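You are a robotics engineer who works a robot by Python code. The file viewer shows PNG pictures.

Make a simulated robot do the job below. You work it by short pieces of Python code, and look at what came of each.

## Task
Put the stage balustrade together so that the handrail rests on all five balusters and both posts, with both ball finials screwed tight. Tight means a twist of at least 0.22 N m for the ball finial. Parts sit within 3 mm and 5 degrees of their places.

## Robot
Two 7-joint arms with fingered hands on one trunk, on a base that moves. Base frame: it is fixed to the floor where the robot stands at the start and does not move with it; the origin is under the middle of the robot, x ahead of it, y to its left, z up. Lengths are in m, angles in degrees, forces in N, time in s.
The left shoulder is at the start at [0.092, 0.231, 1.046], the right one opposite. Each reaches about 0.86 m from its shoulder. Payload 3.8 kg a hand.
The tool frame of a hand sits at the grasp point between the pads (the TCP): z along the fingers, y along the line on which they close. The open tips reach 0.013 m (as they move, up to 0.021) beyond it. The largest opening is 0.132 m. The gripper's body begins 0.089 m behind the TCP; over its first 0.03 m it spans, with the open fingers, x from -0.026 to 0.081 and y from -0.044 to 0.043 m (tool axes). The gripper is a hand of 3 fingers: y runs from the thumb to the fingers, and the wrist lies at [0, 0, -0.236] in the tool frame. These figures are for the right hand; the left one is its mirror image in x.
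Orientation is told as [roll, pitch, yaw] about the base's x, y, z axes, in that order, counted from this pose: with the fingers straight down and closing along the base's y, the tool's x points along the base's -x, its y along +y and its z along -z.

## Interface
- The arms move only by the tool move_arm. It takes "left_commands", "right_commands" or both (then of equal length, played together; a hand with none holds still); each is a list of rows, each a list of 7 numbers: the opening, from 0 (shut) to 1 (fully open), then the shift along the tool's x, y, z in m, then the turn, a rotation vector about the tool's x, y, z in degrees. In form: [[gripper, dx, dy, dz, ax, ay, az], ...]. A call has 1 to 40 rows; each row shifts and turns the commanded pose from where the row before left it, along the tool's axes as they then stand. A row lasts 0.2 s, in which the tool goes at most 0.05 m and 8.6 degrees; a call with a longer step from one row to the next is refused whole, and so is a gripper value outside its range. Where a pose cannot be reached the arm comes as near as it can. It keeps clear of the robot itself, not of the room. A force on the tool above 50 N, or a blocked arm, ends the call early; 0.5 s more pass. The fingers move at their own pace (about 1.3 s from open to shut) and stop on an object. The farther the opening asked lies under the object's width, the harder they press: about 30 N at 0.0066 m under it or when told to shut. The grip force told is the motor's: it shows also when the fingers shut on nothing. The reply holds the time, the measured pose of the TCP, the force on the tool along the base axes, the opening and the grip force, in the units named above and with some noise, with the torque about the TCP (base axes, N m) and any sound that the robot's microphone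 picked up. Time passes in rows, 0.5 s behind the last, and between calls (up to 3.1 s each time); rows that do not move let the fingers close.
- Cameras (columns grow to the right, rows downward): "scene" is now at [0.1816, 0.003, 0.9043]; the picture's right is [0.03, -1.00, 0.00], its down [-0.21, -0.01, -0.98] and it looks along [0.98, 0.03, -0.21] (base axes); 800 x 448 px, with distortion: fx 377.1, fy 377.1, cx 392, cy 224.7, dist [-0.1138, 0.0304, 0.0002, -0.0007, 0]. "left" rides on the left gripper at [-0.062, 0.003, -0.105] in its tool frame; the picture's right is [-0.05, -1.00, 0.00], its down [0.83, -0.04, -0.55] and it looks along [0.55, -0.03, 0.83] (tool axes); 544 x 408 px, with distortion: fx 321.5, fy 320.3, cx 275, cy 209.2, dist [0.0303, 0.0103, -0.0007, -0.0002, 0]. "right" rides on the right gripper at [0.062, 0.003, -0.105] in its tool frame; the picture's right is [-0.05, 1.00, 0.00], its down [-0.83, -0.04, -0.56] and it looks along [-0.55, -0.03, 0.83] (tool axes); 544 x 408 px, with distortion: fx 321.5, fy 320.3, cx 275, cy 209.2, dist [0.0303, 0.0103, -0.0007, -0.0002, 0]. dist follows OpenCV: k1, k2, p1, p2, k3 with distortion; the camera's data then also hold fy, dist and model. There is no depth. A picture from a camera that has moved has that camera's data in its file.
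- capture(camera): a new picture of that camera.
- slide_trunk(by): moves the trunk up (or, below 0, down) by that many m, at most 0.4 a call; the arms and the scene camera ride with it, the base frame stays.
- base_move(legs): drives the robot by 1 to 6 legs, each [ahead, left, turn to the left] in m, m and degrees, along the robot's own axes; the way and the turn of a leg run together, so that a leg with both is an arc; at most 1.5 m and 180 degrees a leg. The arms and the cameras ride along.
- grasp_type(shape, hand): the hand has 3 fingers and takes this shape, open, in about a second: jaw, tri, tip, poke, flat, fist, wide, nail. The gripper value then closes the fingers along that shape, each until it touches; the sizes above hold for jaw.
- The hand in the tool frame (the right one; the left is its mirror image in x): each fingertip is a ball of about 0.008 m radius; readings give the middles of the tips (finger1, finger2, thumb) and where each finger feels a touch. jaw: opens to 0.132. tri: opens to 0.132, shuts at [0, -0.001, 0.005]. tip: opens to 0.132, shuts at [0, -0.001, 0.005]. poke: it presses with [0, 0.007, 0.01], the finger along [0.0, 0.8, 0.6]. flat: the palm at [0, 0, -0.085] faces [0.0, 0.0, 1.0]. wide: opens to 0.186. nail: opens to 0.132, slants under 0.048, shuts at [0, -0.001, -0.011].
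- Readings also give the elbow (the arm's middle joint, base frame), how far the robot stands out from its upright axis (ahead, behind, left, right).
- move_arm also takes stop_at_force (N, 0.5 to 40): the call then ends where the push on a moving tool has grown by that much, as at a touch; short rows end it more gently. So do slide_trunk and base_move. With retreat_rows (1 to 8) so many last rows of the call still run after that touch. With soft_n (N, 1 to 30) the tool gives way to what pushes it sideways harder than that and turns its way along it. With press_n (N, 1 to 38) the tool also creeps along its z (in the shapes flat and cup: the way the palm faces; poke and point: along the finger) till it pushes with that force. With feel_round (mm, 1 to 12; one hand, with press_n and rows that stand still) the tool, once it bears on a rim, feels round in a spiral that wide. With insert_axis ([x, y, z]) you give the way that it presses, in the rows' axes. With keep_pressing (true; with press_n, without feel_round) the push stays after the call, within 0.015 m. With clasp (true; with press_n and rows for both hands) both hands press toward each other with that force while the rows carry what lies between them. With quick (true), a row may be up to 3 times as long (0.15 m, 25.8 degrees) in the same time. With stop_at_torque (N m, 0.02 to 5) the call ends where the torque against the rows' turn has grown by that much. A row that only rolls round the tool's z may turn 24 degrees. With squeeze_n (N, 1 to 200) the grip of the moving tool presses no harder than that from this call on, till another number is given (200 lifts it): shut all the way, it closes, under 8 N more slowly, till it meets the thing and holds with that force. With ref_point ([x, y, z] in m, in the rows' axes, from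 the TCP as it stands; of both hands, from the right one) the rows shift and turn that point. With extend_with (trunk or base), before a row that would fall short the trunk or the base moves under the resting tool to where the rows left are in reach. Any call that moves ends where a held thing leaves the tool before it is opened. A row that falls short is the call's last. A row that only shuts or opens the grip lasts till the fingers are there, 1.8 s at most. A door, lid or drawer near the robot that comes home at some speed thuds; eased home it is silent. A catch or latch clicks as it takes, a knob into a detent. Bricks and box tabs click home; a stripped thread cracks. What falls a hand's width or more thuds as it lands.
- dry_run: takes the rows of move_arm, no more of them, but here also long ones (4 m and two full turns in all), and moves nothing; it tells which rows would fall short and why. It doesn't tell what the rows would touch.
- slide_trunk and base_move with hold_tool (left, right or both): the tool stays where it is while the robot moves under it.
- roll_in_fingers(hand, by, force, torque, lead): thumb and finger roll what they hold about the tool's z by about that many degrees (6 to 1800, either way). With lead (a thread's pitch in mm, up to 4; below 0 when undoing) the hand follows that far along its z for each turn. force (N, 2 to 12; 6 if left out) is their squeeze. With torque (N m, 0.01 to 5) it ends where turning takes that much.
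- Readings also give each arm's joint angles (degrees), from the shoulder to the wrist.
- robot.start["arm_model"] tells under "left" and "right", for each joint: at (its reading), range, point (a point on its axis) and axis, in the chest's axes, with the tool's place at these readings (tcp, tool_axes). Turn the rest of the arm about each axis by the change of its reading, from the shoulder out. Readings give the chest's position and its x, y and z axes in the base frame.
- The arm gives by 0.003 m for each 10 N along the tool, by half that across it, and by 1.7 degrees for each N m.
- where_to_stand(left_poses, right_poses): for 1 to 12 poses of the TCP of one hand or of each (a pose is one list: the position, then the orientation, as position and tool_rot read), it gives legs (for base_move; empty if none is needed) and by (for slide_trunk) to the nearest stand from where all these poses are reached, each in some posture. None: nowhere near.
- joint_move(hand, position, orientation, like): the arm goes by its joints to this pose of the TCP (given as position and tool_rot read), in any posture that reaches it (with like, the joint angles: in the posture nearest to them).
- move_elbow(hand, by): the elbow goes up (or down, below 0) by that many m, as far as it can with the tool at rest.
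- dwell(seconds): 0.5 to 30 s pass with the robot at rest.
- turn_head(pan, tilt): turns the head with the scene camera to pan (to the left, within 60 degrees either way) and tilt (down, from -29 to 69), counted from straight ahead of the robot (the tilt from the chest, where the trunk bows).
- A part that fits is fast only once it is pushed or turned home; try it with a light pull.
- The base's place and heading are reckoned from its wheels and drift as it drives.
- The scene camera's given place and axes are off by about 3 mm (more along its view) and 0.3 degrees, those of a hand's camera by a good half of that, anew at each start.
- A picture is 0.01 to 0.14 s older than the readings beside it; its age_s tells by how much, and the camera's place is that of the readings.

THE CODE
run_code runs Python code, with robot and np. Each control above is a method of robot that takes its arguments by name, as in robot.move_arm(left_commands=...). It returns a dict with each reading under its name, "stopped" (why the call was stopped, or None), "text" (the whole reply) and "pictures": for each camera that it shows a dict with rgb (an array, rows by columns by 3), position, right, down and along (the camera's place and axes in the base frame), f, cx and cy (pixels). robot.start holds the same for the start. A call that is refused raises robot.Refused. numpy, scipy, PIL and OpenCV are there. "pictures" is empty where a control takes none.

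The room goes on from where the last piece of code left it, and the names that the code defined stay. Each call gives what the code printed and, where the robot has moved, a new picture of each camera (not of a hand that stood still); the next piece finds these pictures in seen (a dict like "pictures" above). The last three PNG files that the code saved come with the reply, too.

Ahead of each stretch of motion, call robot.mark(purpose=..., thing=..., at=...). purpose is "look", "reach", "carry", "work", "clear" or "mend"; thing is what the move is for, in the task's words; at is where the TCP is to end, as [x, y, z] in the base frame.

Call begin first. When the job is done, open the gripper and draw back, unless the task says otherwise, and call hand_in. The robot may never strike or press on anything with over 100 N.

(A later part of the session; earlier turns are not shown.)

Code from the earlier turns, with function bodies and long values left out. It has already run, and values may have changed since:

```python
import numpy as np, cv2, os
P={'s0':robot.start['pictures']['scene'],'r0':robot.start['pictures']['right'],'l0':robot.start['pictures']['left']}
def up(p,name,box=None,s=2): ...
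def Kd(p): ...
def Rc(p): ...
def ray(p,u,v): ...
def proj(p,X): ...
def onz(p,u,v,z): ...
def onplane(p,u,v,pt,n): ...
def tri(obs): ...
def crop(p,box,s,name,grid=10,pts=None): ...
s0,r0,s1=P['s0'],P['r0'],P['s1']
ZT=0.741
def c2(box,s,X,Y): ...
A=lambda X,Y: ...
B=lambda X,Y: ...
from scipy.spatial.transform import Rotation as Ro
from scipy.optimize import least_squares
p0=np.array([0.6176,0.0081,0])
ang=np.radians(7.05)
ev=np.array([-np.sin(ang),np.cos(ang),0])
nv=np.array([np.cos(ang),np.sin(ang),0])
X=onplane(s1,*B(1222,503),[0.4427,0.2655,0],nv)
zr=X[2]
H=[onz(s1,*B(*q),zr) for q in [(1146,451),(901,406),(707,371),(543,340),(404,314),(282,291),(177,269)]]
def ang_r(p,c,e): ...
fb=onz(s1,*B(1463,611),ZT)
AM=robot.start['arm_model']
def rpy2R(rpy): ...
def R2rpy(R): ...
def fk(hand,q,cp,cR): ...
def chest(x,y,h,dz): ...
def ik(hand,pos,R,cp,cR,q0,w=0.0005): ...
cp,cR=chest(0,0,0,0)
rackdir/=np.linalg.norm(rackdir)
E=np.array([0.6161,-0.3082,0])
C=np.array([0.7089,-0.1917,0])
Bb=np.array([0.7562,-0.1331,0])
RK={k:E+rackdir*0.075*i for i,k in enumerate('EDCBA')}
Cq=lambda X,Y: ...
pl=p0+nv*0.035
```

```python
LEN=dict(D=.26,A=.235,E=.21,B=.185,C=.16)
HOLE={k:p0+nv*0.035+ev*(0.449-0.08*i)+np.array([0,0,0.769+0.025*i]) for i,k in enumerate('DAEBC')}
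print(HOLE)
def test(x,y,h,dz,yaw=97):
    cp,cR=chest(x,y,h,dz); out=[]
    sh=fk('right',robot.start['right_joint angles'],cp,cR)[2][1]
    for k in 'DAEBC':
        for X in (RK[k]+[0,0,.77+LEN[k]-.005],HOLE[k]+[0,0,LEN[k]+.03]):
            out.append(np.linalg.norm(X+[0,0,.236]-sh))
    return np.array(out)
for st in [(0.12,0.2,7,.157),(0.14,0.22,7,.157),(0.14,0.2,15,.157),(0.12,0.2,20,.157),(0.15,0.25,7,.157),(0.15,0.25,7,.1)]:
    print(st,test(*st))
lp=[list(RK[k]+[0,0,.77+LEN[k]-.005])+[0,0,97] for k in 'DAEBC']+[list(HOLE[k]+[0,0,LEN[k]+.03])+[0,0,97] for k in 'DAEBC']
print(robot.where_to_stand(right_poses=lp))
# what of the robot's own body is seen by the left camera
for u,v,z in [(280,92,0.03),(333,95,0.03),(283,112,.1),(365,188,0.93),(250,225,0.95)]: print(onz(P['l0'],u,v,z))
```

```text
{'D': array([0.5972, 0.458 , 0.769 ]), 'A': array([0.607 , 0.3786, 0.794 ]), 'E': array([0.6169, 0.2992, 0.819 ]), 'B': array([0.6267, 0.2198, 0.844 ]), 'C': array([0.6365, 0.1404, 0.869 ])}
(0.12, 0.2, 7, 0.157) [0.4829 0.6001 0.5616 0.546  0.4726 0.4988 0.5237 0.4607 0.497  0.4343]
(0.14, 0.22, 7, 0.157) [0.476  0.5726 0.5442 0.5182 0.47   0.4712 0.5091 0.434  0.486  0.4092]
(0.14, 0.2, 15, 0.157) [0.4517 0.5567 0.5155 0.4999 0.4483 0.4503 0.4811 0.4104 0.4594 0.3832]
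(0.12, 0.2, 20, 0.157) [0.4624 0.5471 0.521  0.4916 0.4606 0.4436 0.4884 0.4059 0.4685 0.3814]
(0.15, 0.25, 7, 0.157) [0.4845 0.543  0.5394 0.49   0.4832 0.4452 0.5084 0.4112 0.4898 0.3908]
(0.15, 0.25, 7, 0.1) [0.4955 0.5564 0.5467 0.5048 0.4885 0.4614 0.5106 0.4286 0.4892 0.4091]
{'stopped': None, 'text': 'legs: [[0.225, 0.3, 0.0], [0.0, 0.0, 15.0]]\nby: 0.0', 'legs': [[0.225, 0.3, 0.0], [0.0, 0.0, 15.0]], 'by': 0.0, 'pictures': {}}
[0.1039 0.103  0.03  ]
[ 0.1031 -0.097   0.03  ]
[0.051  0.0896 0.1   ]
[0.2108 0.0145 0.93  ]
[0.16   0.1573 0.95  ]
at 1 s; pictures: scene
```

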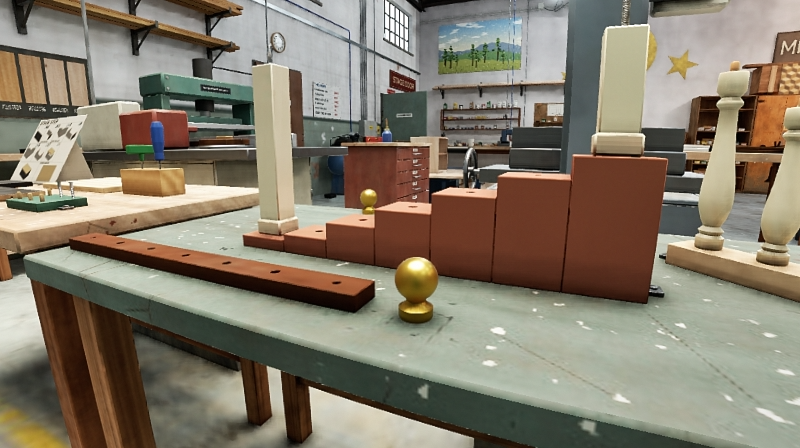

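```python
def maxreach():
    cp,cR=chest(0,0,0,0); q=np.array(robot.start['right_joint angles'],float); o=[]
    for e in (2,10,20,40,60,90):
        q[3]=e; pts=fk('right',q,cp,cR)[2]; o.append(np.linalg.norm(pts[5]-pts[1]))
    return np.array(o)
print(maxreach())
for st in [(0.14,0.22,12,.157),(0.17,0.24,12,.157)]:
  cp,cR=chest(*st)
  for yaw in (97,7,-83):
    print(st,yaw); q=np.array(robot.start['right_joint angles'],float)
    if yaw!=7: q[6]+= -(yaw-7)
    for k in 'DAC':
        for X in (RK[k]+[0,0,.77+LEN[k]-.005],HOLE[k]+[0,0,LEN[k]+.03]):
            q,e,a=ik('right',X,rpy2R([0,0,yaw]),cp,cR,q)
            print(k,np.round(q),round(e,4),round(a,1),fk('right',q,cp,cR)[2][3])
```

```text
[0.6209 0.6228 0.6208 0.6029 0.5666 0.4805]
(0.14, 0.22, 12, 0.157) 97
D [ 170.  122. -133.   93.   94.  -96. -172.] 0.0005 0.3 [ 0.3687 -0.2949  1.2265]
D [ 152.   19. -106.   66.  131.  -77. -107.] 0.0 0.0 [0.5247 0.1717 1.3423]
A [ 140.   81. -122.   75.  117.  -76. -162.] 0.0 0.0 [ 0.5264 -0.172   1.2981]
A [ 156.   32. -112.   85.  131.  -70. -107.] 0.0 0.0 [0.5373 0.0994 1.3768]
C [ 141.  103. -131.   92.  106.  -67. -167.] 0.0 0.0 [ 0.439  -0.2585  1.2709]
C [ 160.   72. -121.  113.  119.  -72. -117.] 0.0 0.0 [ 0.5156 -0.1214  1.3746]
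(0.14, 0.22, 12, 0.157) 7
D [116. 118. -89.  94. 105. -87. -84.] 0.0 0.0 [ 0.3662 -0.2885  1.2713]
D [142.  20. -88.  66. 113. -87. -11.] 0.0 0.0 [0.5517 0.1625 1.2981]
A [125.  84. -98.  76. 107. -83. -69.] 0.0 0.0 [ 0.527  -0.1875  1.2635]
A [144.  35. -94.  85. 116. -82.  -9.] 0.0 0.0 [0.5705 0.0834 1.3264]
C [ 124.  105. -112.   93.  105.  -69.  -76.] 0.0 0.0 [ 0.4362 -0.2633  1.2603]
C [ 148.   75. -104.  114.  114.  -80.  -22.] 0.0 0.0 [ 0.5316 -0.1366  1.3362]
(0.14, 0.22, 12, 0.157) -83
D [116. 118. -89.  94. 105. -87.   6.] 0.0 0.0 [ 0.3662 -0.2885  1.2713]
D [142.  20. -88.  66. 113. -87.  79.] 0.0 0.0 [0.5517 0.1624 1.2981]
A [125.  84. -98.  76. 107. -83.  21.] 0.0 0.0 [ 0.527  -0.1875  1.2635]
A [144.  35. -94.  85. 116. -82.  81.] 0.0 0.0 [0.5705 0.0834 1.3264]
C [ 124.  105. -112.   93.  105.  -69.   14.] 0.0 0.0 [ 0.4362 -0.2633  1.2603]
C [ 148.   75. -104.  114.  114.  -80.   68.] 0.0 0.0 [ 0.5316 -0.1367  1.3362]
(0.17, 0.24, 12, 0.157) 97
D [ 165.  128. -124.   98.   91. -100. -172.] 0.0034 1.7 [ 0.3699 -0.283   1.2067]
D [ 152.   24. -102.   78.  127.  -76.  -99.] 0.0 0.0 [0.5638 0.1662 1.3517]
A [ 139.   89. -118.   84.  111.  -77. -159.] 0.0 0.0 [ 0.5301 -0.1847  1.2922]
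A [ 156.   37. -108.   95.  127.  -70.  -99.] 0.0 0.0 [0.5714 0.0942 1.3809]
C [ 137.  111. -125.   97.  102.  -70. -167.] 0.0 0.0 [ 0.4347 -0.2582  1.2598]
C [ 158.   79. -115.  121.  116.  -76. -112.] 0.0 0.0 [ 0.5364 -0.1346  1.3569]
(0.17, 0.24, 12, 0.157) 7
D [119. 124. -92.  97. 105. -87. -86.] 0.0 0.0 [ 0.3647 -0.2758  1.2696]
D [144.  25. -90.  78. 116. -83.  -4.] 0.0 0.0 [0.585  0.16   1.3172]
A [ 128.   91. -102.   84.  107.  -81.  -68.] 0.0 0.0 [ 0.5303 -0.1929  1.2722]
A [148.  39. -97.  95. 119. -77.  -4.] 0.0 0.0 [0.5942 0.0844 1.3471]
C [ 128.  111. -116.   97.  103.  -69.  -77.] 0.0 0.0 [ 0.4348 -0.2584  1.2598]
C [ 151.   80. -107.  121.  114.  -79.  -20.] 0.0 0.0 [ 0.5436 -0.1404  1.3394]
(0.17, 0.24, 12, 0.157) -83
D [119. 124. -92.  97. 105. -87.   4.] 0.0 0.0 [ 0.3647 -0.2758  1.2696]
D [144.  25. -90.  78. 116. -83.  86.] 0.0 0.0 [0.585  0.16   1.3173]
A [ 128.   91. -102.   84.  107.  -81.   22.] 0.0 0.0 [ 0.5303 -0.1929  1.2722]
A [148.  39. -97.  95. 119. -77.  86.] 0.0 0.0 [0.5942 0.0843 1.3471]
C [ 128.  111. -116.   97.  103.  -69.   13.] 0.0 0.0 [ 0.4348 -0.2584  1.2598]
C [ 151.   80. -107.  121.  114.  -79.   70.] 0.0 0.0 [ 0.5436 -0.1404  1.3394]
at 1 s; pictures: none, as the robot has not moved
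```

```python
robot.mark(purpose="reach",thing="longest baluster",at=[0.662,-0.25,1.02])
def brief(r,hands=('right',)):
    s=f"t={r['time']} stopped={r['stopped']} base={r['robot x, y, heading']} trunk={r['trunk travel left (down, up)']}"
    for h in hands:
        s+=f"\n {h}: p={r[h+'_position']} rot={r[h+'_tool_rot']} F={r[h+'_wrist_force']} M={r[h+'_moment']} open={r[h+'_opening']} grip={r[h+'_grip_force']} q={r[h+'_joint angles']} elbow={r[h+'_elbow']}"
    known={'stopped','text','time','pictures','trunk travel left (down, up)','robot x, y, heading','stands out','chest position','chest axes','head pan, tilt'}
    for k in r:
        if k not in known and not any(k==h+'_'+x for h in('left','right') for x in('position','tool_rot','wrist_force','moment','opening','grip_force','shape','fingertips','joint angles','elbow')): s+=f"\n {k}: {r[k]}"
    print(s)
def cap(c): return robot.capture(camera=c)['pictures'][c]
r=robot.slide_trunk(by=0.15); brief(r,('left','right')); print(r['chest position'],r['chest axes'],r['stands out'])
P['s2']=cap('scene'); P['r2']=cap('right'); print(P['s2']['position'])
last=r
```

```text
t=3.7 stopped=None base=[0.0, -0.0007, -0.1] trunk=[-0.475, 0.007]
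 left: p=[0.349, 0.1348, 1.3266] rot=[0.0, 0.1, -0.1] F=[0.3, -0.1, 0.2] M=[0.0, 0.01, -0.02] open=0.1321 grip=0.1 q=[137.4, 60.9, -73.9, 87.4, -47.8, 115.2, -22.0] elbow=[0.2319, 0.3709, 1.4195]
 right: p=[0.3377, -0.1613, 1.2478] rot=[0.0, 0.4, 0.0] F=[0.3, 0.3, -0.1] M=[0.0, 0.01, 0.0] open=0.1316 grip=0.1 q=[115.7, 65.1, -53.6, 105.2, 125.6, -115.1, -11.5] elbow=[0.2585, -0.4127, 1.3433]
[-0.0091, -0.0003, 1.1779] [[0.9871, 0.0, -0.1601], [0.0, 1.0, 0.0], [0.1601, 0.0, 0.9871]] [0.436, 0.28, 0.436, 0.484]
[0.1886 0.0494 1.0867]
at 4 s; pictures: scene, right, left
```

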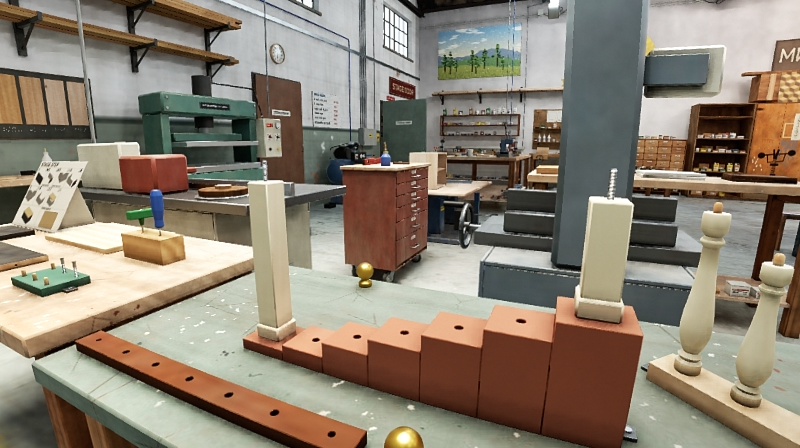

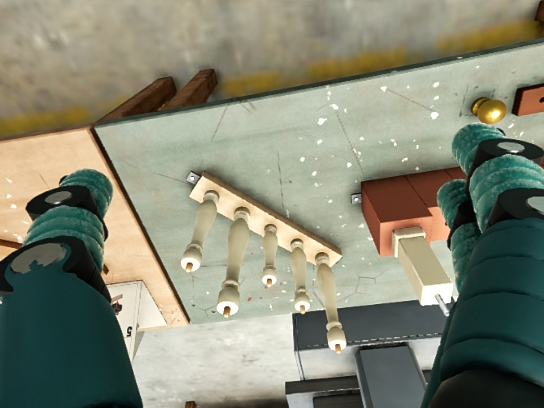

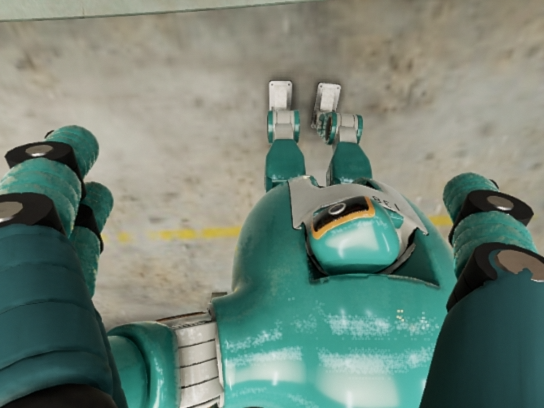

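```python
CH0=(np.array(last['chest position']),np.array(last['chest axes']).T)
def chest(x,y,h):
    Rz=Ro.from_euler('z',h,degrees=True).as_matrix()
    return np.array([x,y,0])+Rz@CH0[0], Rz@CH0[1]
for st in [(0.17,0.22,12),(0.19,0.22,12),(0.17,0.2,18)]:
  cp,cR=chest(*st); print(st); q=np.array(last['right_joint angles'],float)
  for k in 'DAEC':
        for X,yaw in ((RK[k]+[0,0,.77+LEN[k]-.005],30),(HOLE[k]+[0,0,LEN[k]+.03],97)):
            q,e,a=ik('right',X,rpy2R([0,0,yaw]),cp,cR,q); pts=fk('right',q,cp,cR)[2]
            print(k,np.round(q),round(e,4),round(a,1),pts[3],round(np.linalg.norm(pts[5]-pts[1]),3))
s2,r2=P['s2'],P['r2']
crop(s2,(230,150,650,420),4,'a.png',20); crop(r2,(170,160,470,370),5,'b.png',20); crop(s2,(60,320,440,448),4,'c.png',20)
```

```text
(0.17, 0.22, 12)
D [  83.  106.  -79.   89.  107.  -85. -106.] 0.0 0.0 [ 0.3674 -0.2947  1.2778] 0.483
D [ 117.    9.  -78.   52.  106.  -93. -108.] 0.0 0.0 [0.5139 0.1716 1.2737] 0.584
A [ 96.  71. -87.  65. 105. -86. -94.] 0.0 0.0 [ 0.5212 -0.1751  1.2516] 0.555
A [ 115.   26.  -80.   74.  107.  -90. -103.] 0.0 0.0 [0.5499 0.0851 1.2885] 0.53
E [  94.  113. -102.   92.  108.  -75. -115.] 0.0 0.0 [ 0.3253 -0.307   1.2813] 0.474
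E [ 118.   40.  -90.   89.  114.  -82. -105.] 0.0 0.0 [0.5499 0.0091 1.3238] 0.484
C [  97.   91. -107.   86.  109.  -67. -100.] 0.0 0.0 [ 0.4378 -0.259   1.2673] 0.494
C [ 117.   66.  -94.  106.  113.  -81. -115.] 0.0 0.0 [ 0.5179 -0.132   1.3296] 0.422
(0.19, 0.22, 12)
D [  85.  109.  -81.   94.  107.  -84. -105.] 0.0 0.0 [ 0.3686 -0.2998  1.2835] 0.466
D [ 118.   10.  -79.   57.  108.  -91. -103.] 0.0 0.0 [0.5356 0.1657 1.281 ] 0.572
A [ 98.  74. -90.  72. 106. -84. -91.] 0.0 0.0 [ 0.5281 -0.1907  1.2615] 0.535
A [116.  26. -81.  79. 109. -88. -99.] 0.0 0.0 [0.5678 0.0822 1.2981] 0.517
E [  96.  117. -104.   96.  106.  -75. -114.] 0.0 0.0 [ 0.3254 -0.311   1.2817] 0.459
E [ 120.   41.  -90.   93.  114.  -81. -101.] 0.0 0.0 [0.5672 0.0064 1.3305] 0.469
C [  98.   95. -109.   91.  107.  -67.  -98.] 0.0 0.0 [ 0.4422 -0.2683  1.2721] 0.476
C [ 118.   67.  -95.  110.  113.  -80. -112.] 0.0 0.0 [ 0.5327 -0.1373  1.3347] 0.404
(0.17, 0.2, 18)
D [  88.  115.  -87.   96.  108.  -83. -103.] 0.0 0.0 [ 0.3707 -0.3084  1.289 ] 0.458
D [ 117.   14.  -82.   54.  109.  -91. -105.] 0.0 0.0 [0.5303 0.1668 1.2826] 0.579
A [ 99.  80. -95.  74. 108. -82. -90.] 0.0 0.0 [ 0.5317 -0.1968  1.2696] 0.531
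A [ 116.   30.  -85.   77.  111.  -86. -100.] 0.0 0.0 [0.5656 0.0825 1.3032] 0.523
E [  97.  123. -106.   98.  105.  -75. -112.] 0.0 0.0 [ 0.3254 -0.322   1.2804] 0.45
E [ 119.   45.  -91.   92.  114.  -81. -101.] 0.0 0.0 [0.5703 0.0057 1.3287] 0.473
C [  98.  100. -111.   93.  107.  -66.  -96.] 0.0 0.0 [ 0.446  -0.2772  1.2744] 0.469
C [ 118.   71.  -96.  110.  113.  -81. -111.] 0.0 0.0 [ 0.54   -0.1402  1.333 ] 0.405
at 4 s; pictures: a.png, b.png, c.png
```

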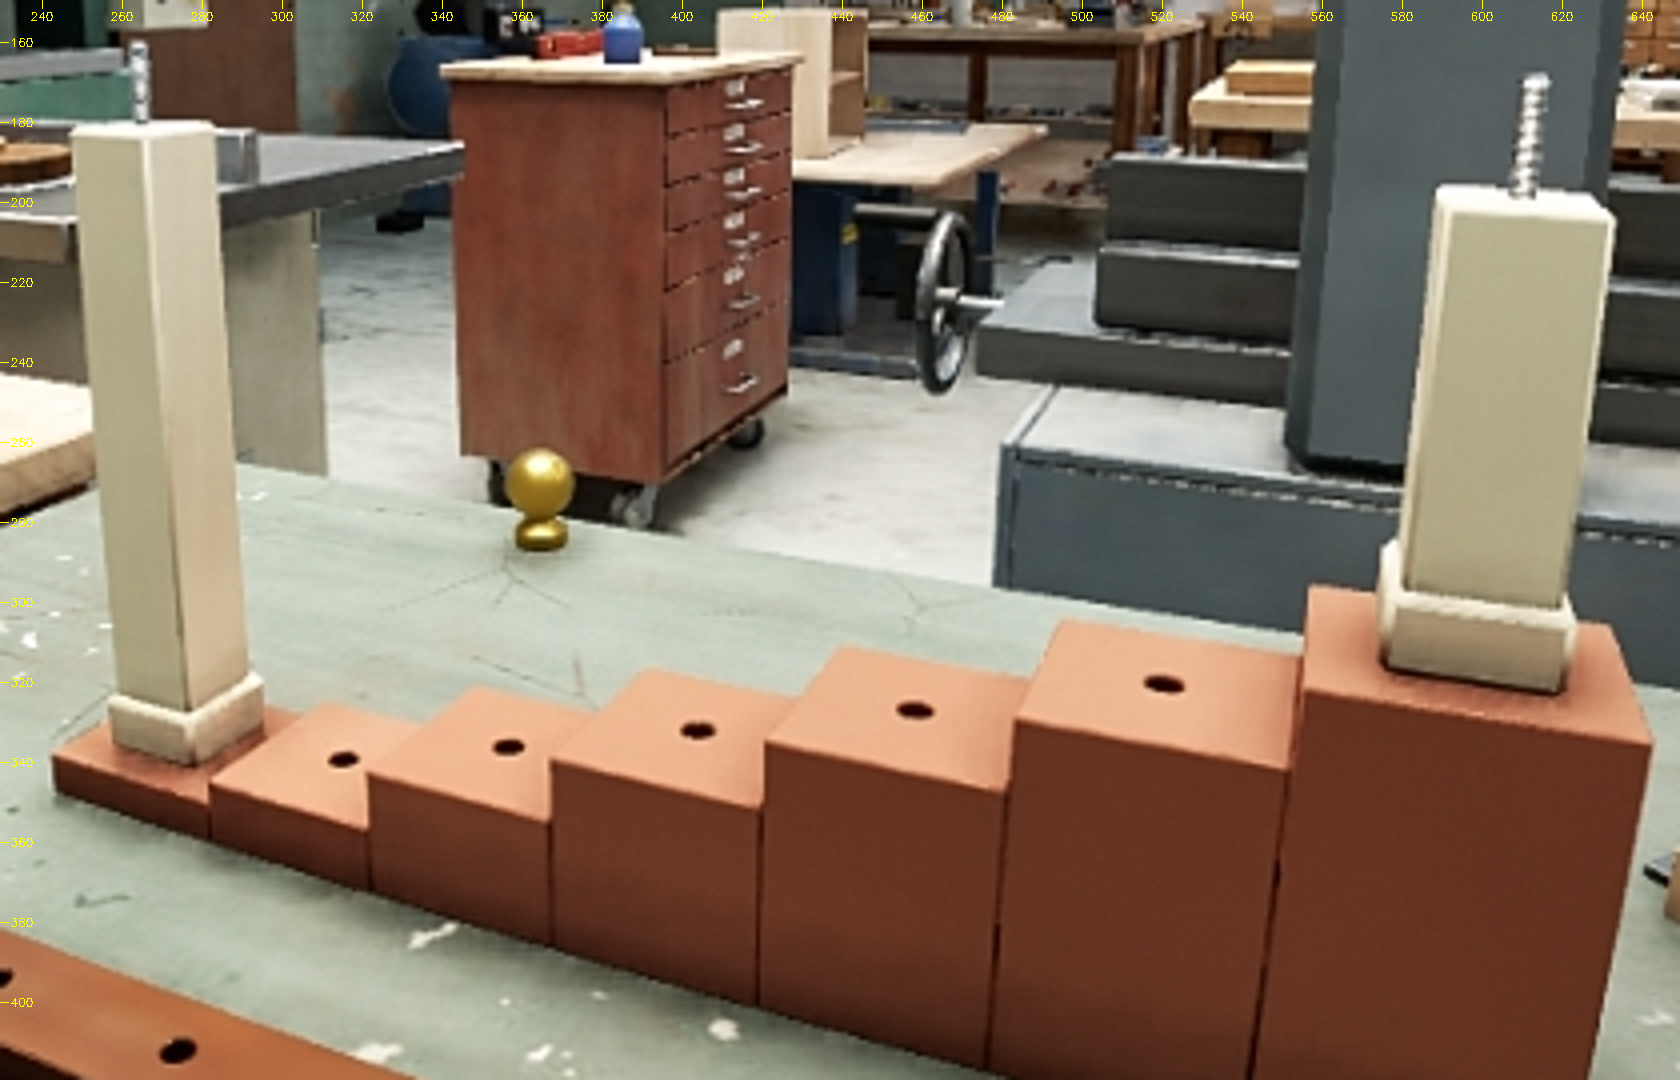

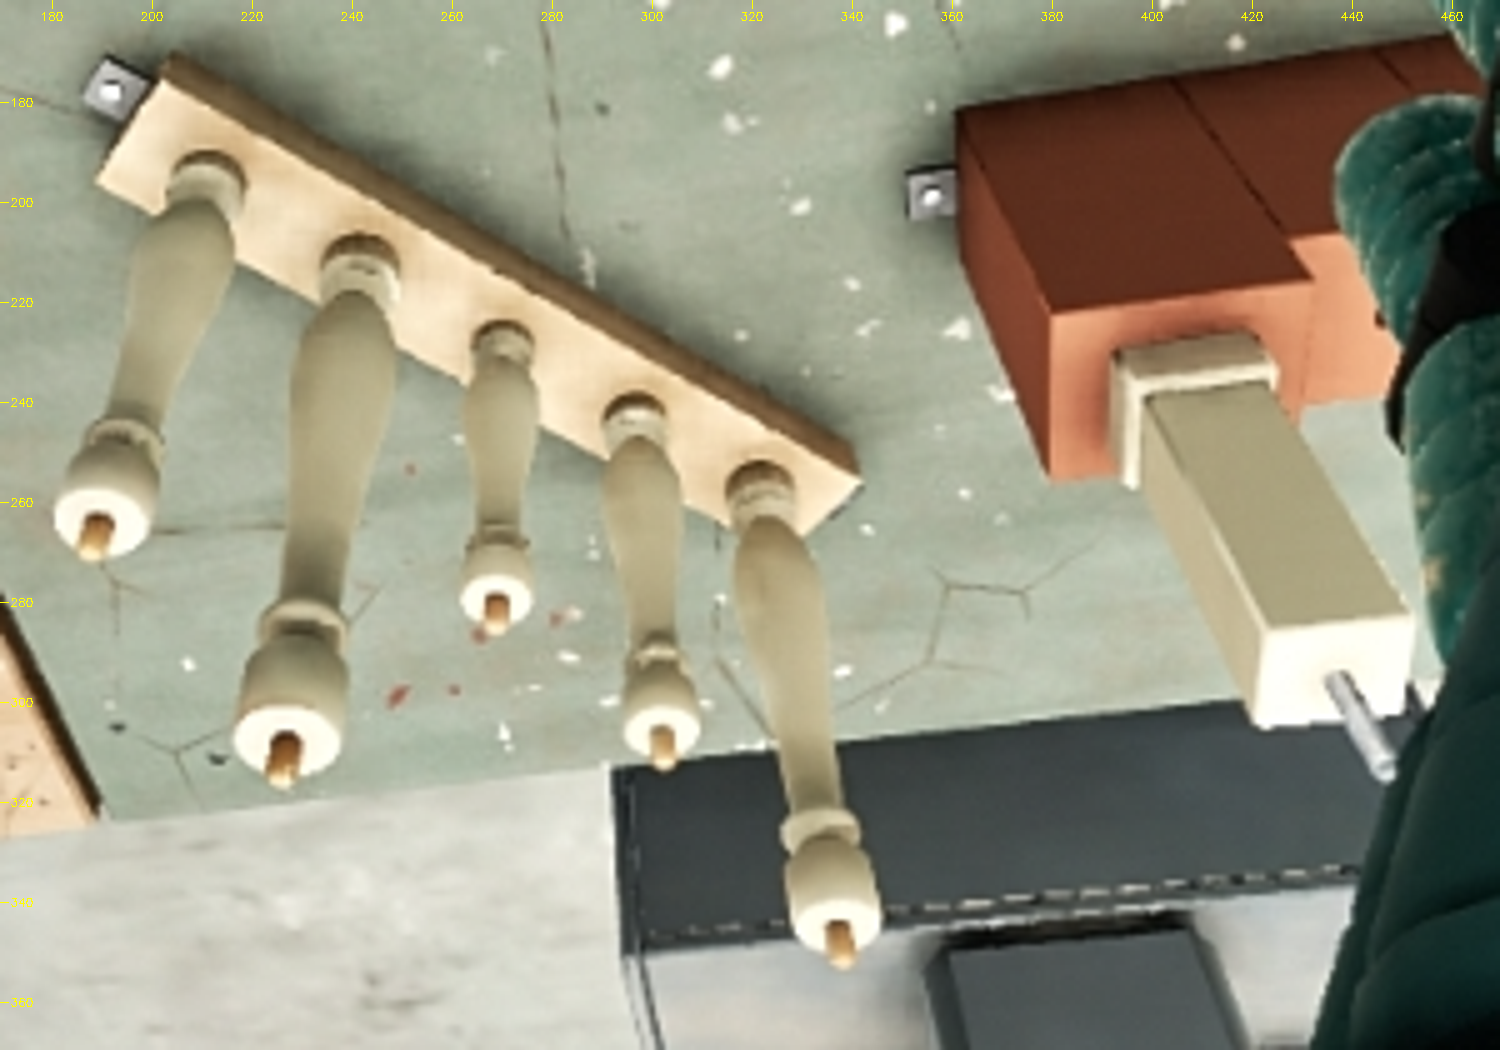

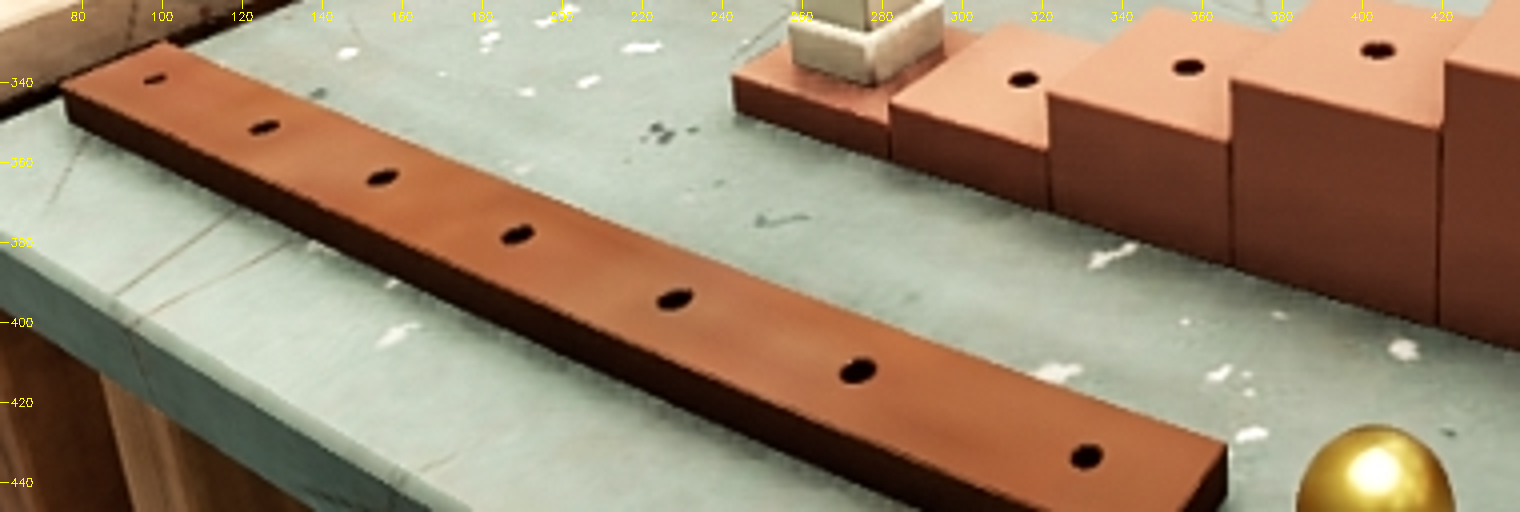

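```python
def blob(p,u,v,r=9,dark=True,show=False):
    a=p['rgb'].astype(float).sum(2); u0,v0=int(round(u)),int(round(v))
    w=a[v0-r:v0+r+1,u0-r:u0+r+1]
    if not dark: w=-w
    bg=np.median(np.r_[w[0],w[-1],w[:,0],w[:,-1]]); lo=w.min()
    m=np.clip((bg-w)/(bg-lo),0,1); 
    from scipy import ndimage as nd
    lab,n=nd.label(m>.5); i,j=np.unravel_index(w.argmin(),w.shape); k=nd.binary_dilation(lab==lab[i,j],iterations=1)
    m=np.clip((m-.2)/.6,0,1)*k; yy,xx=np.mgrid[-r:r+1,-r:r+1]
    return np.array([u0+(m*xx).sum()/m.sum(),v0+(m*yy).sum()/m.sum()]),m.sum()
a2=lambda X,Y:c2((230,150),4,X,Y); b2=lambda X,Y:c2((170,160),5,X,Y); cc2=lambda X,Y:c2((60,320),4,X,Y)
h2=[blob(s2,*a2(*q),r=7)[0] for q in [(343,759),(508,746),(698,730),(915,710),(1164,684)]]
h1=[B(1076,244),B(1252,199),B(1451,146),(470.5,192),(537.7,175)]
for a,b in zip(h1,h2): print('hole',*tri([(s1,*a),(s2,*b)]))
for k,b in zip('DAEBC',h2): print(k,onz(s2,*b,HOLE[k][2]),HOLE[k])
print('studR',*tri([(s0,358.2,7.3),(s2,*a2(1536,73)),(r2,*b2(1385,772))]))
print('studL',*tri([(s1,269.3,42.5),(s2,*a2(138,42))]))
print('fin2',*tri([(s1,*B(1274,111)),(s2,*a2(540,483)),(s0,*A(516,319))]))
for k,sh,q in [('A',(293,241),(836,926)),('B',(465,364),(661,731)),('C',(664,430),(496,600)),('D',(920,100),(287,740)),('E',(1186,252),(101,521))]:
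    X,e=tri([(s0,*Cq(*sh)),(r2,*b2(*q))]); print(k,X,e)
for k,w in [('A',((792,924),(881,928))),('B',((624,729),(699,733))),('C',((461,600),(531,600))),('D',((234,740),(341,740))),('E',((54,521),(149,521)))]:
    z=.77+LEN[k]; print(k,'head dia',np.linalg.norm(onz(r2,*b2(*w[0]),z)-onz(r2,*b2(*w[1]),z)))
RH=[onz(s2,*blob(s2,*cc2(*q),r=7)[0],.759) for q in [(1087,457),(858,371),(674,299),(517,234),(382,177),(264,127),(154,79)]]
for h in RH: print(h,np.linalg.norm(h-RH[0]))
```

```text
hole [0.5986 0.4569 0.771 ] [array([0.2, 0. ]), array([-0.2,  0. ])]
hole [0.6088 0.3774 0.7958] [array([-0., -0.]), array([0., 0.])]
hole [0.6183 0.2984 0.8212] [array([0.2, 0. ]), array([-0.2, -0. ])]
hole [0.6309 0.22   0.8447] [array([-0.2, -0. ]), array([0.1, 0. ])]
hole [0.6406 0.1396 0.8701] [array([-0.8, -0.1]), array([0.8, 0.1])]
D [0.6014 0.4592 0.769 ] [0.5972 0.458  0.769 ]
A [0.6114 0.3795 0.794 ] [0.607  0.3786 0.794 ]
E [0.6219 0.3002 0.819 ] [0.6169 0.2992 0.819 ]
B [0.632  0.2207 0.844 ] [0.6267 0.2198 0.844 ]
C [0.6428 0.141  0.869 ] [0.6365 0.1404 0.869 ]
studR [0.6504 0.0561 1.0648] [array([1.3, 0.5]), array([-0.1,  0.1]), array([1.3, 0.2])]
studL [0.5848 0.536  1.064 ] [array([0.1, 0. ]), array([-0.1, -0. ])]
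fin2 [0.91   0.5833 0.7786] [array([ 0.1, -0.1]), array([-0.3,  0. ]), array([0.3, 0.1])]
A [ 0.8033 -0.0745  1.0063] [array([0.8, 0.3]), array([0.8, 0.2])]
B [ 0.7574 -0.1334  0.9554] [array([0.6, 0.2]), array([0.5, 0.2])]
C [ 0.7117 -0.1926  0.9306] [array([0.4, 0.1]), array([0.3, 0.1])]
D [ 0.6642 -0.251   1.031 ] [array([0.3, 0.1]), array([0.2, 0.1])]
E [ 0.6185 -0.31    0.9808] [array([-0., -0.]), array([-0., -0.])]
A head dia 0.032069972486016944
B head dia 0.027936518044983306
C head dia 0.025848692213776045
D head dia 0.03223945237406096
E head dia 0.029605683985337843
[0.4593 0.3028 0.759 ] 0.0
[0.4473 0.3872 0.759 ] 0.0852354335993871
[0.4358 0.4664 0.759 ] 0.16526029036507534
[0.4248 0.5459 0.759 ] 0.24549859793488582
[0.4136 0.6251 0.759 ] 0.3254997562161343
[0.4023 0.7041 0.759 ] 0.4052655343546609
[0.3946 0.8275 0.759 ] 0.5286277675297515
at 4 s; pictures: none, as the robot has not moved
```

```python
def arc(dx,dy,th):
    t=np.radians(th)
    if abs(t)<1e-6: return [dx,dy,0]
    V=np.array([[np.sin(t),-(1-np.cos(t))],[1-np.cos(t),np.sin(t)]])/t
    a=np.linalg.solve(V,[dx,dy]); return [float(a[0]),float(a[1]),th]
r=robot.base_move(legs=[arc(0.18,0.235,10)]); brief(r,('left','right')); print(r['stands out'])
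r=robot.turn_head(pan=0,tilt=24); last=r
P['s3']=cap('scene'); P['r3']=cap('right'); P['l3']=cap('left')
print({k:v for k,v in P['s3'].items() if k!='rgb'})
```

```text
t=6.8 stopped=None base=[0.1828, 0.2342, 9.7] trunk=[-0.474, 0.007]
 left: p=[0.4988, 0.4261, 1.329] rot=[0.0, 0.0, 9.7] F=[-0.8, 0.2, 0.0] M=[0.01, -0.04, 0.01] open=0.1321 grip=0.1 q=[137.5, 60.9, -73.8, 87.4, -47.9, 115.2, -21.9] elbow=[0.3433, 0.6346, 1.4217]
 right: p=[0.5392, 0.1327, 1.2486] rot=[0.0, 0.0, 9.7] F=[0.4, 0.7, -1.0] M=[0.01, 0.0, 0.0] open=0.1316 grip=0.0 q=[115.8, 65.1, -53.6, 105.3, 125.6, -115.1, -11.4] elbow=[0.5071, -0.1262, 1.3467]
[0.433, 0.28, 0.436, 0.484]
{'position': array([0.3783, 0.2679, 1.0676]), 'right': array([ 0.1668, -0.986 ,  0.    ]), 'down': array([-0.4019, -0.068 , -0.9132]), 'along': array([ 0.9004,  0.1523, -0.4076]), 'f': 377.1, 'cx': 392.0, 'cy': 224.7, 'fy': 377.1, 'dist': array([-0.1138,  0.0304,  0.0002, -0.0007,  0.    ]), 'model': 'radial', 'age_s': 0.022}
at 8 s; pictures: scene, right, left
```

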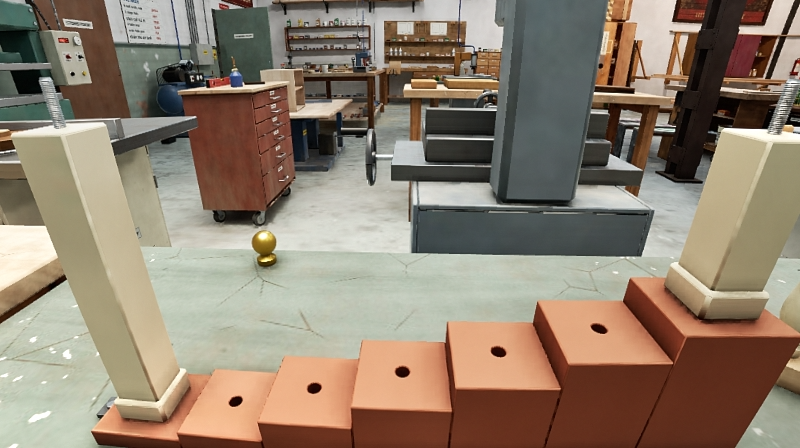

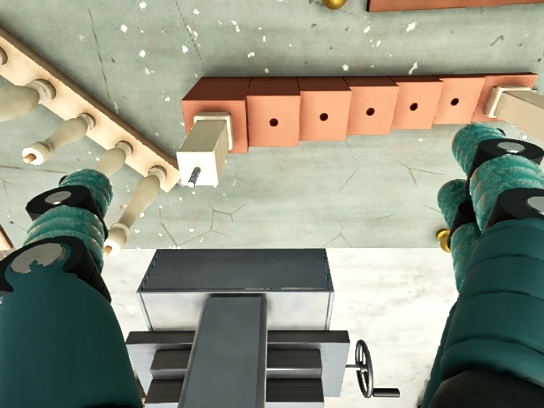

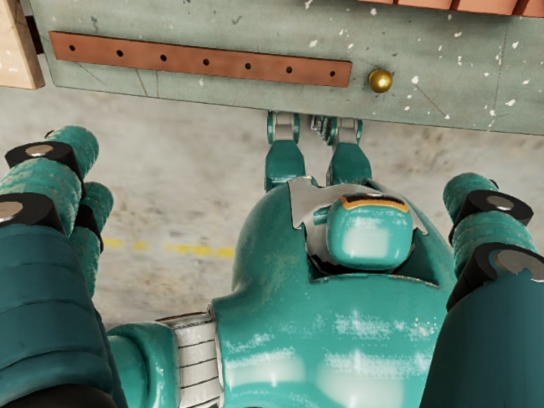

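```python
s3,r3,l3=P['s3'],P['r3'],P['l3']
hs=[blob(s3,*q,r=13)[0] for q in [(236,401),(314,388),(402,371),(498,351),(598,328)]]
hr=[blob(r3,*q,r=7)[0] for q in [(454,101),(413,106),(370,111),(323,116),(274,122)]]
for k,a,b in zip('DAEBC',hs,hr):
    X,e=tri([(s3,*a),(r3,*b)]); print(k,X,e,onz(s3,*a,HOLE[k][2]+.001),onz(r3,*b,HOLE[k][2]+.001), 'dia',2*np.sqrt(blob(r3,*b,r=7)[1]/np.pi)/321*((X-r3['position'])@r3['along']))
crop(r3,(0,50,280,270),6,'a.png',20); crop(s3,(660,60,800,400),3,'b.png',20); crop(l3,(30,10,410,110),4,'c.png',20)
```

```text
D [0.5985 0.4583 0.7703] [array([0.1, 0. ]), array([0.1, 0. ])] [0.5987 0.4585 0.77  ] [0.5985 0.4583 0.77  ] dia 0.012968763376338658
A [0.6086 0.3791 0.7949] [array([0.1, 0. ]), array([0., 0.])] [0.6086 0.3792 0.795 ] [0.6086 0.379  0.795 ] dia 0.013005911191129796
E [0.618  0.2996 0.8204] [array([0., 0.]), array([0., 0.])] [0.6184 0.2997 0.82  ] [0.6181 0.2997 0.82  ] dia 0.013008216516516567
B [0.6274 0.2204 0.846 ] [array([-0.1, -0. ]), array([-0., -0.])] [0.6285 0.2202 0.845 ] [0.6277 0.2207 0.845 ] dia 0.012739532362985568
C [0.6368 0.1414 0.8713] [array([-0.3, -0.2]), array([-0.1, -0.1])] [0.6383 0.1404 0.87  ] [0.6374 0.1417 0.87  ] dia 0.012436442681311477
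at 8 s; pictures: a.png, b.png, c.png
```

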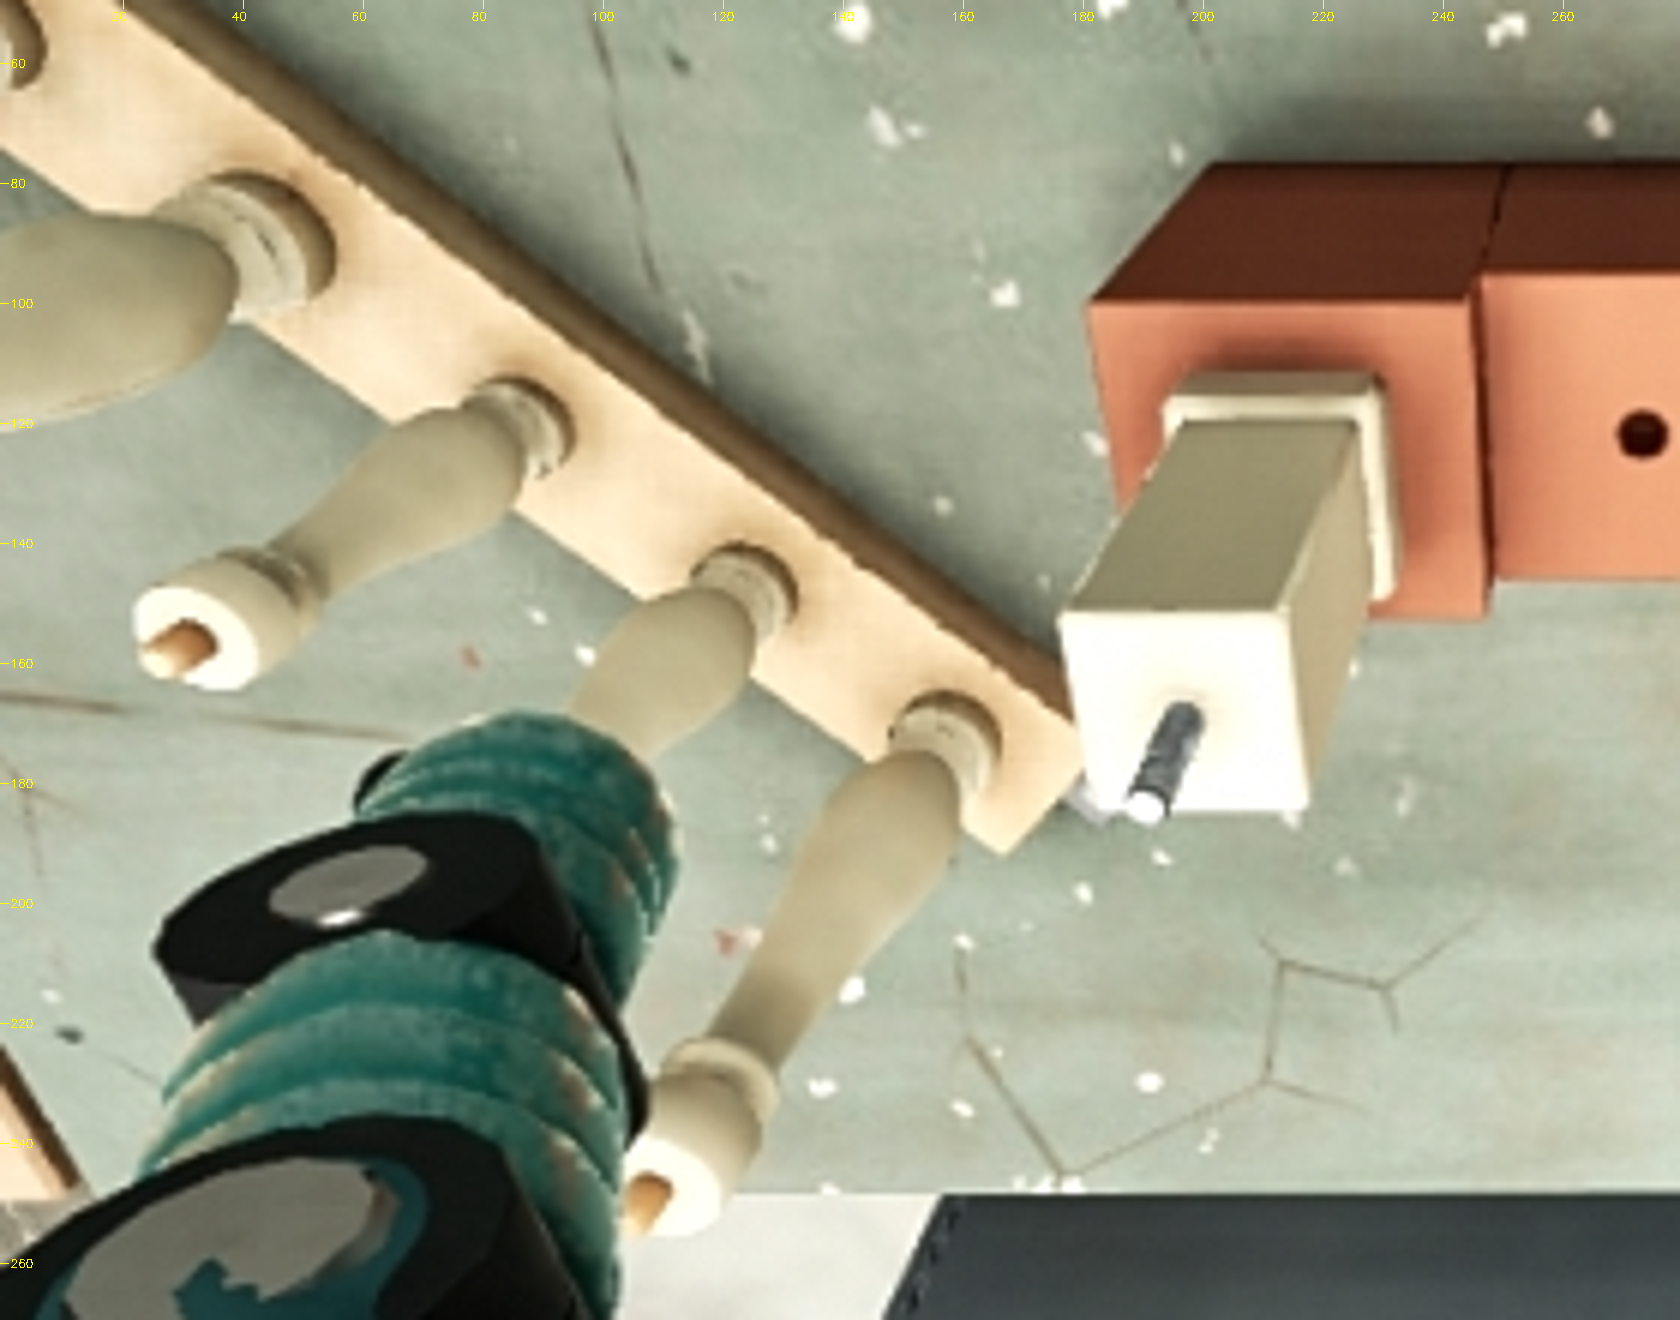

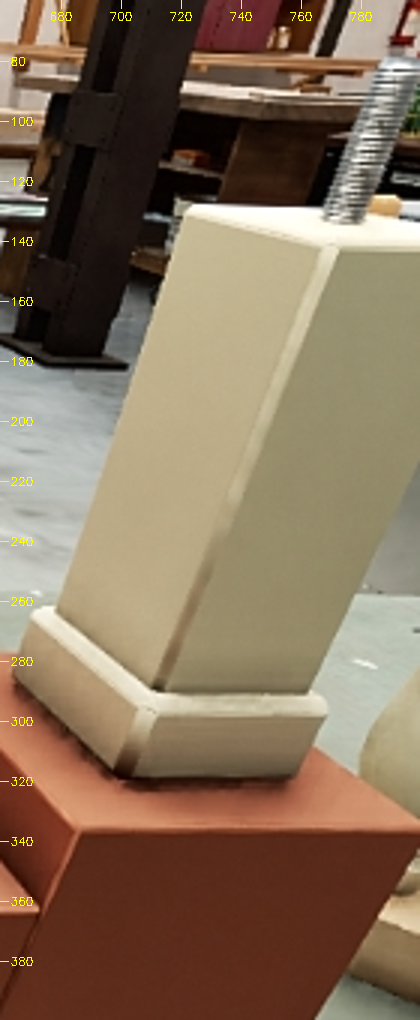

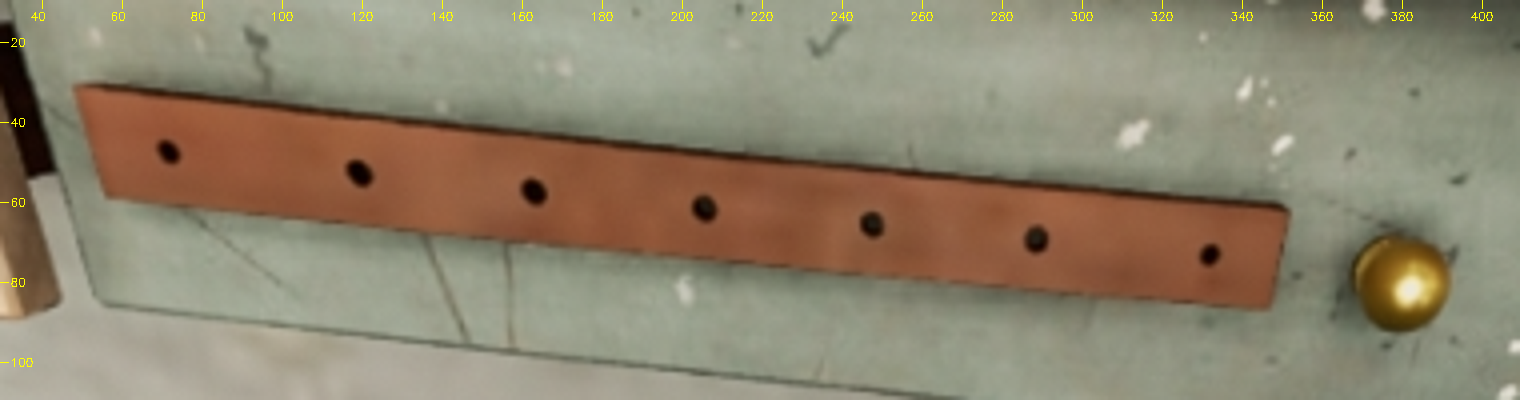

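```python
from scipy.spatial.transform import Slerp
from scipy.interpolate import CubicSpline, PchipInterpolator
HOLE={'D':np.array([0.5985,0.4583,0.7703]),'A':np.array([0.6085,0.379,0.7953]),'E':np.array([0.618,0.2997,0.8203]),'B':np.array([0.6276,0.2205,0.8453]),'C':np.array([0.6372,0.1412,0.8703])}
a3=lambda X,Y:c2((0,50),6,X,Y)
print('C',onz(r3,*a3(196,638),.9306),'A',onz(r3,*a3(664,1185),1.0058),'post',onz(r3,*a3(1185,712),1.030),onz(r3,*a3(1147,806),1.065))
HEAD={'A':np.array([0.8033,-0.0745,1.0058]),'B':np.array([0.7574,-0.1334,0.9556]),'C':np.array([0.7112,-0.1924,0.9306]),'D':np.array([0.6645,-0.251,1.0308]),'E':np.array([0.6185,-0.31,0.9808])}
DIA=dict(A=.032,B=.028,C=.026,D=.0325,E=.030)
def pose(hand,r=None):
    r=r or last
    return np.array(r[hand+'_position'],float), rpy2R(r[hand+'_tool_rot'])
def path(p0,R0,way,R1,vmax=0.04,wmax=7.0,n=None,rspan=(0,1),ease=True):
    """smooth poses from p0 through the waypoints; the turn is spread over rspan of the way"""
    pts=np.array([p0]+[np.array(w,float) for w in way]); d=np.r_[0,np.cumsum(np.maximum(np.linalg.norm(np.diff(pts,axis=0),axis=1),1e-7))]
    cs=PchipInterpolator(d,pts,axis=0); ss=np.linspace(0,d[-1],400); cur=cs(ss); L=np.r_[0,np.cumsum(np.linalg.norm(np.diff(cur,axis=0),axis=1)+1e-12)]
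    rv=Ro.from_matrix(R0.T@R1).as_rotvec(); a=np.degrees(np.linalg.norm(rv))/(rspan[1]-rspan[0])
    def prof(n):
        k=np.arange(n)+.5; v=np.minimum(1,np.minimum(k,n-k)/2.2) if ease else np.ones(n); return np.cumsum(v)/v.sum()
    if n is None:
        n=1
        while True:
            m=np.diff(np.r_[0,prof(n)]).max()
            if m*L[-1]<=vmax and m*a<=wmax: break
            n+=1
    out=[]
    for s in prof(n):
        f=np.clip((s-rspan[0])/(rspan[1]-rspan[0]),0,1)
        out.append((cs(np.interp(s*L[-1],L,ss)),R0@Ro.from_rotvec(rv*f).as_matrix()))
    return out
def rows(p0,R0,poses,g):
    g=np.broadcast_to(g,(len(poses),)); o=[]
    for (p,R),gi in zip(poses,g):
        o.append([float(gi)]+[float(x) for x in R0.T@(p-p0)]+[float(x) for x in Ro.from_matrix(R0.T@R).as_rotvec(degrees=True)]); p0,R0=p,R
    return o
G={'left':1.,'right':1.}
def plan(hand,way,rpy=None,g=None,gspan=(0,1),R1=None,**k):
    p0,R0=pose(hand)
    if R1 is None: R1=R0 if rpy is None else rpy2R(rpy)
    ps=path(p0,R0,way,R1,**k); n=len(ps)
    g1=G[hand] if g is None else g
    f=np.clip((np.arange(1,n+1)/n-gspan[0])/(gspan[1]-gspan[0]),0,1)
    return rows(p0,R0,ps,G[hand]+(g1-G[hand])*f)
def do(left=None,right=None,quiet=False,**k):
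    global last
    a={}
    if left is not None: a['left_commands']=left
    if right is not None: a['right_commands']=right
    last=robot.move_arm(**a,**k)
    if left is not None: G['left']=left[-1][0]
    if right is not None: G['right']=right[-1][0]
    if not quiet: brief(last,[h for h,c in(('left',left),('right',right)) if c is not None])
    return last
rw=plan('right',[[0.60,-0.07,1.19],HEAD['D']+[0,0,0.055]],[0,0,35],g=0.42)
print(len(rw)); print(robot.dry_run(right_commands=rw)['text'])
```

```text
C [ 0.7068 -0.1888  0.9306] A [ 0.7967 -0.069   1.0058] post [0.6461 0.0577 1.03  ] [0.6465 0.0582 1.065 ]
14
every row is in reach
right fingertips at the last pose, as now bent (base frame): [[0.611, -0.198, 1.08], [0.631, -0.184, 1.08], [0.706, -0.313, 1.081]]
at 8 s; pictures: scene
```

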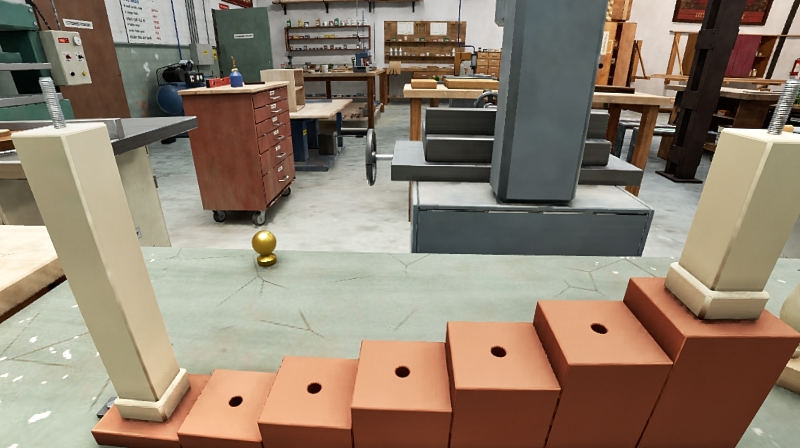

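```python
robot.mark(purpose="reach",thing="longest baluster",at=[0.662,-0.249,1.025])
rw=plan('right',[[0.60,-0.07,1.19],[0.662,-0.249,1.085]],[0,0,35],g=0.42)
r=do(right=rw); P['r4']=r['pictures']['right']; print(r['right_fingertips'])
up(P['r4'],'a.png',s=3)
```

```text
t=11.4 stopped=None base=[0.1828, 0.2342, 9.7] trunk=[-0.474, 0.007]
 right: p=[0.6602, -0.2501, 1.0849] rot=[0.2, 0.1, 35.1] F=[-0.4, -0.1, 0.9] M=[-0.01, 0.02, 0.02] open=0.0521 grip=0.0 q=[89.1, 104.0, -73.4, 84.1, 105.9, -96.4, -113.5] elbow=[0.3677, -0.282, 1.2841]
 right joints allow a turn about the tool's z of: [280.0, -50.0]
Traceback (most recent call last):
  File "code16", line 3, in <module>
    r=do(right=rw); P['r4']=r['pictures']['right']; print(r['right_fingertips'])
                            ~~~~~~~~~~~~~^^^^^^^^^
KeyError: 'right'
at 11 s; pictures: scene, right
```

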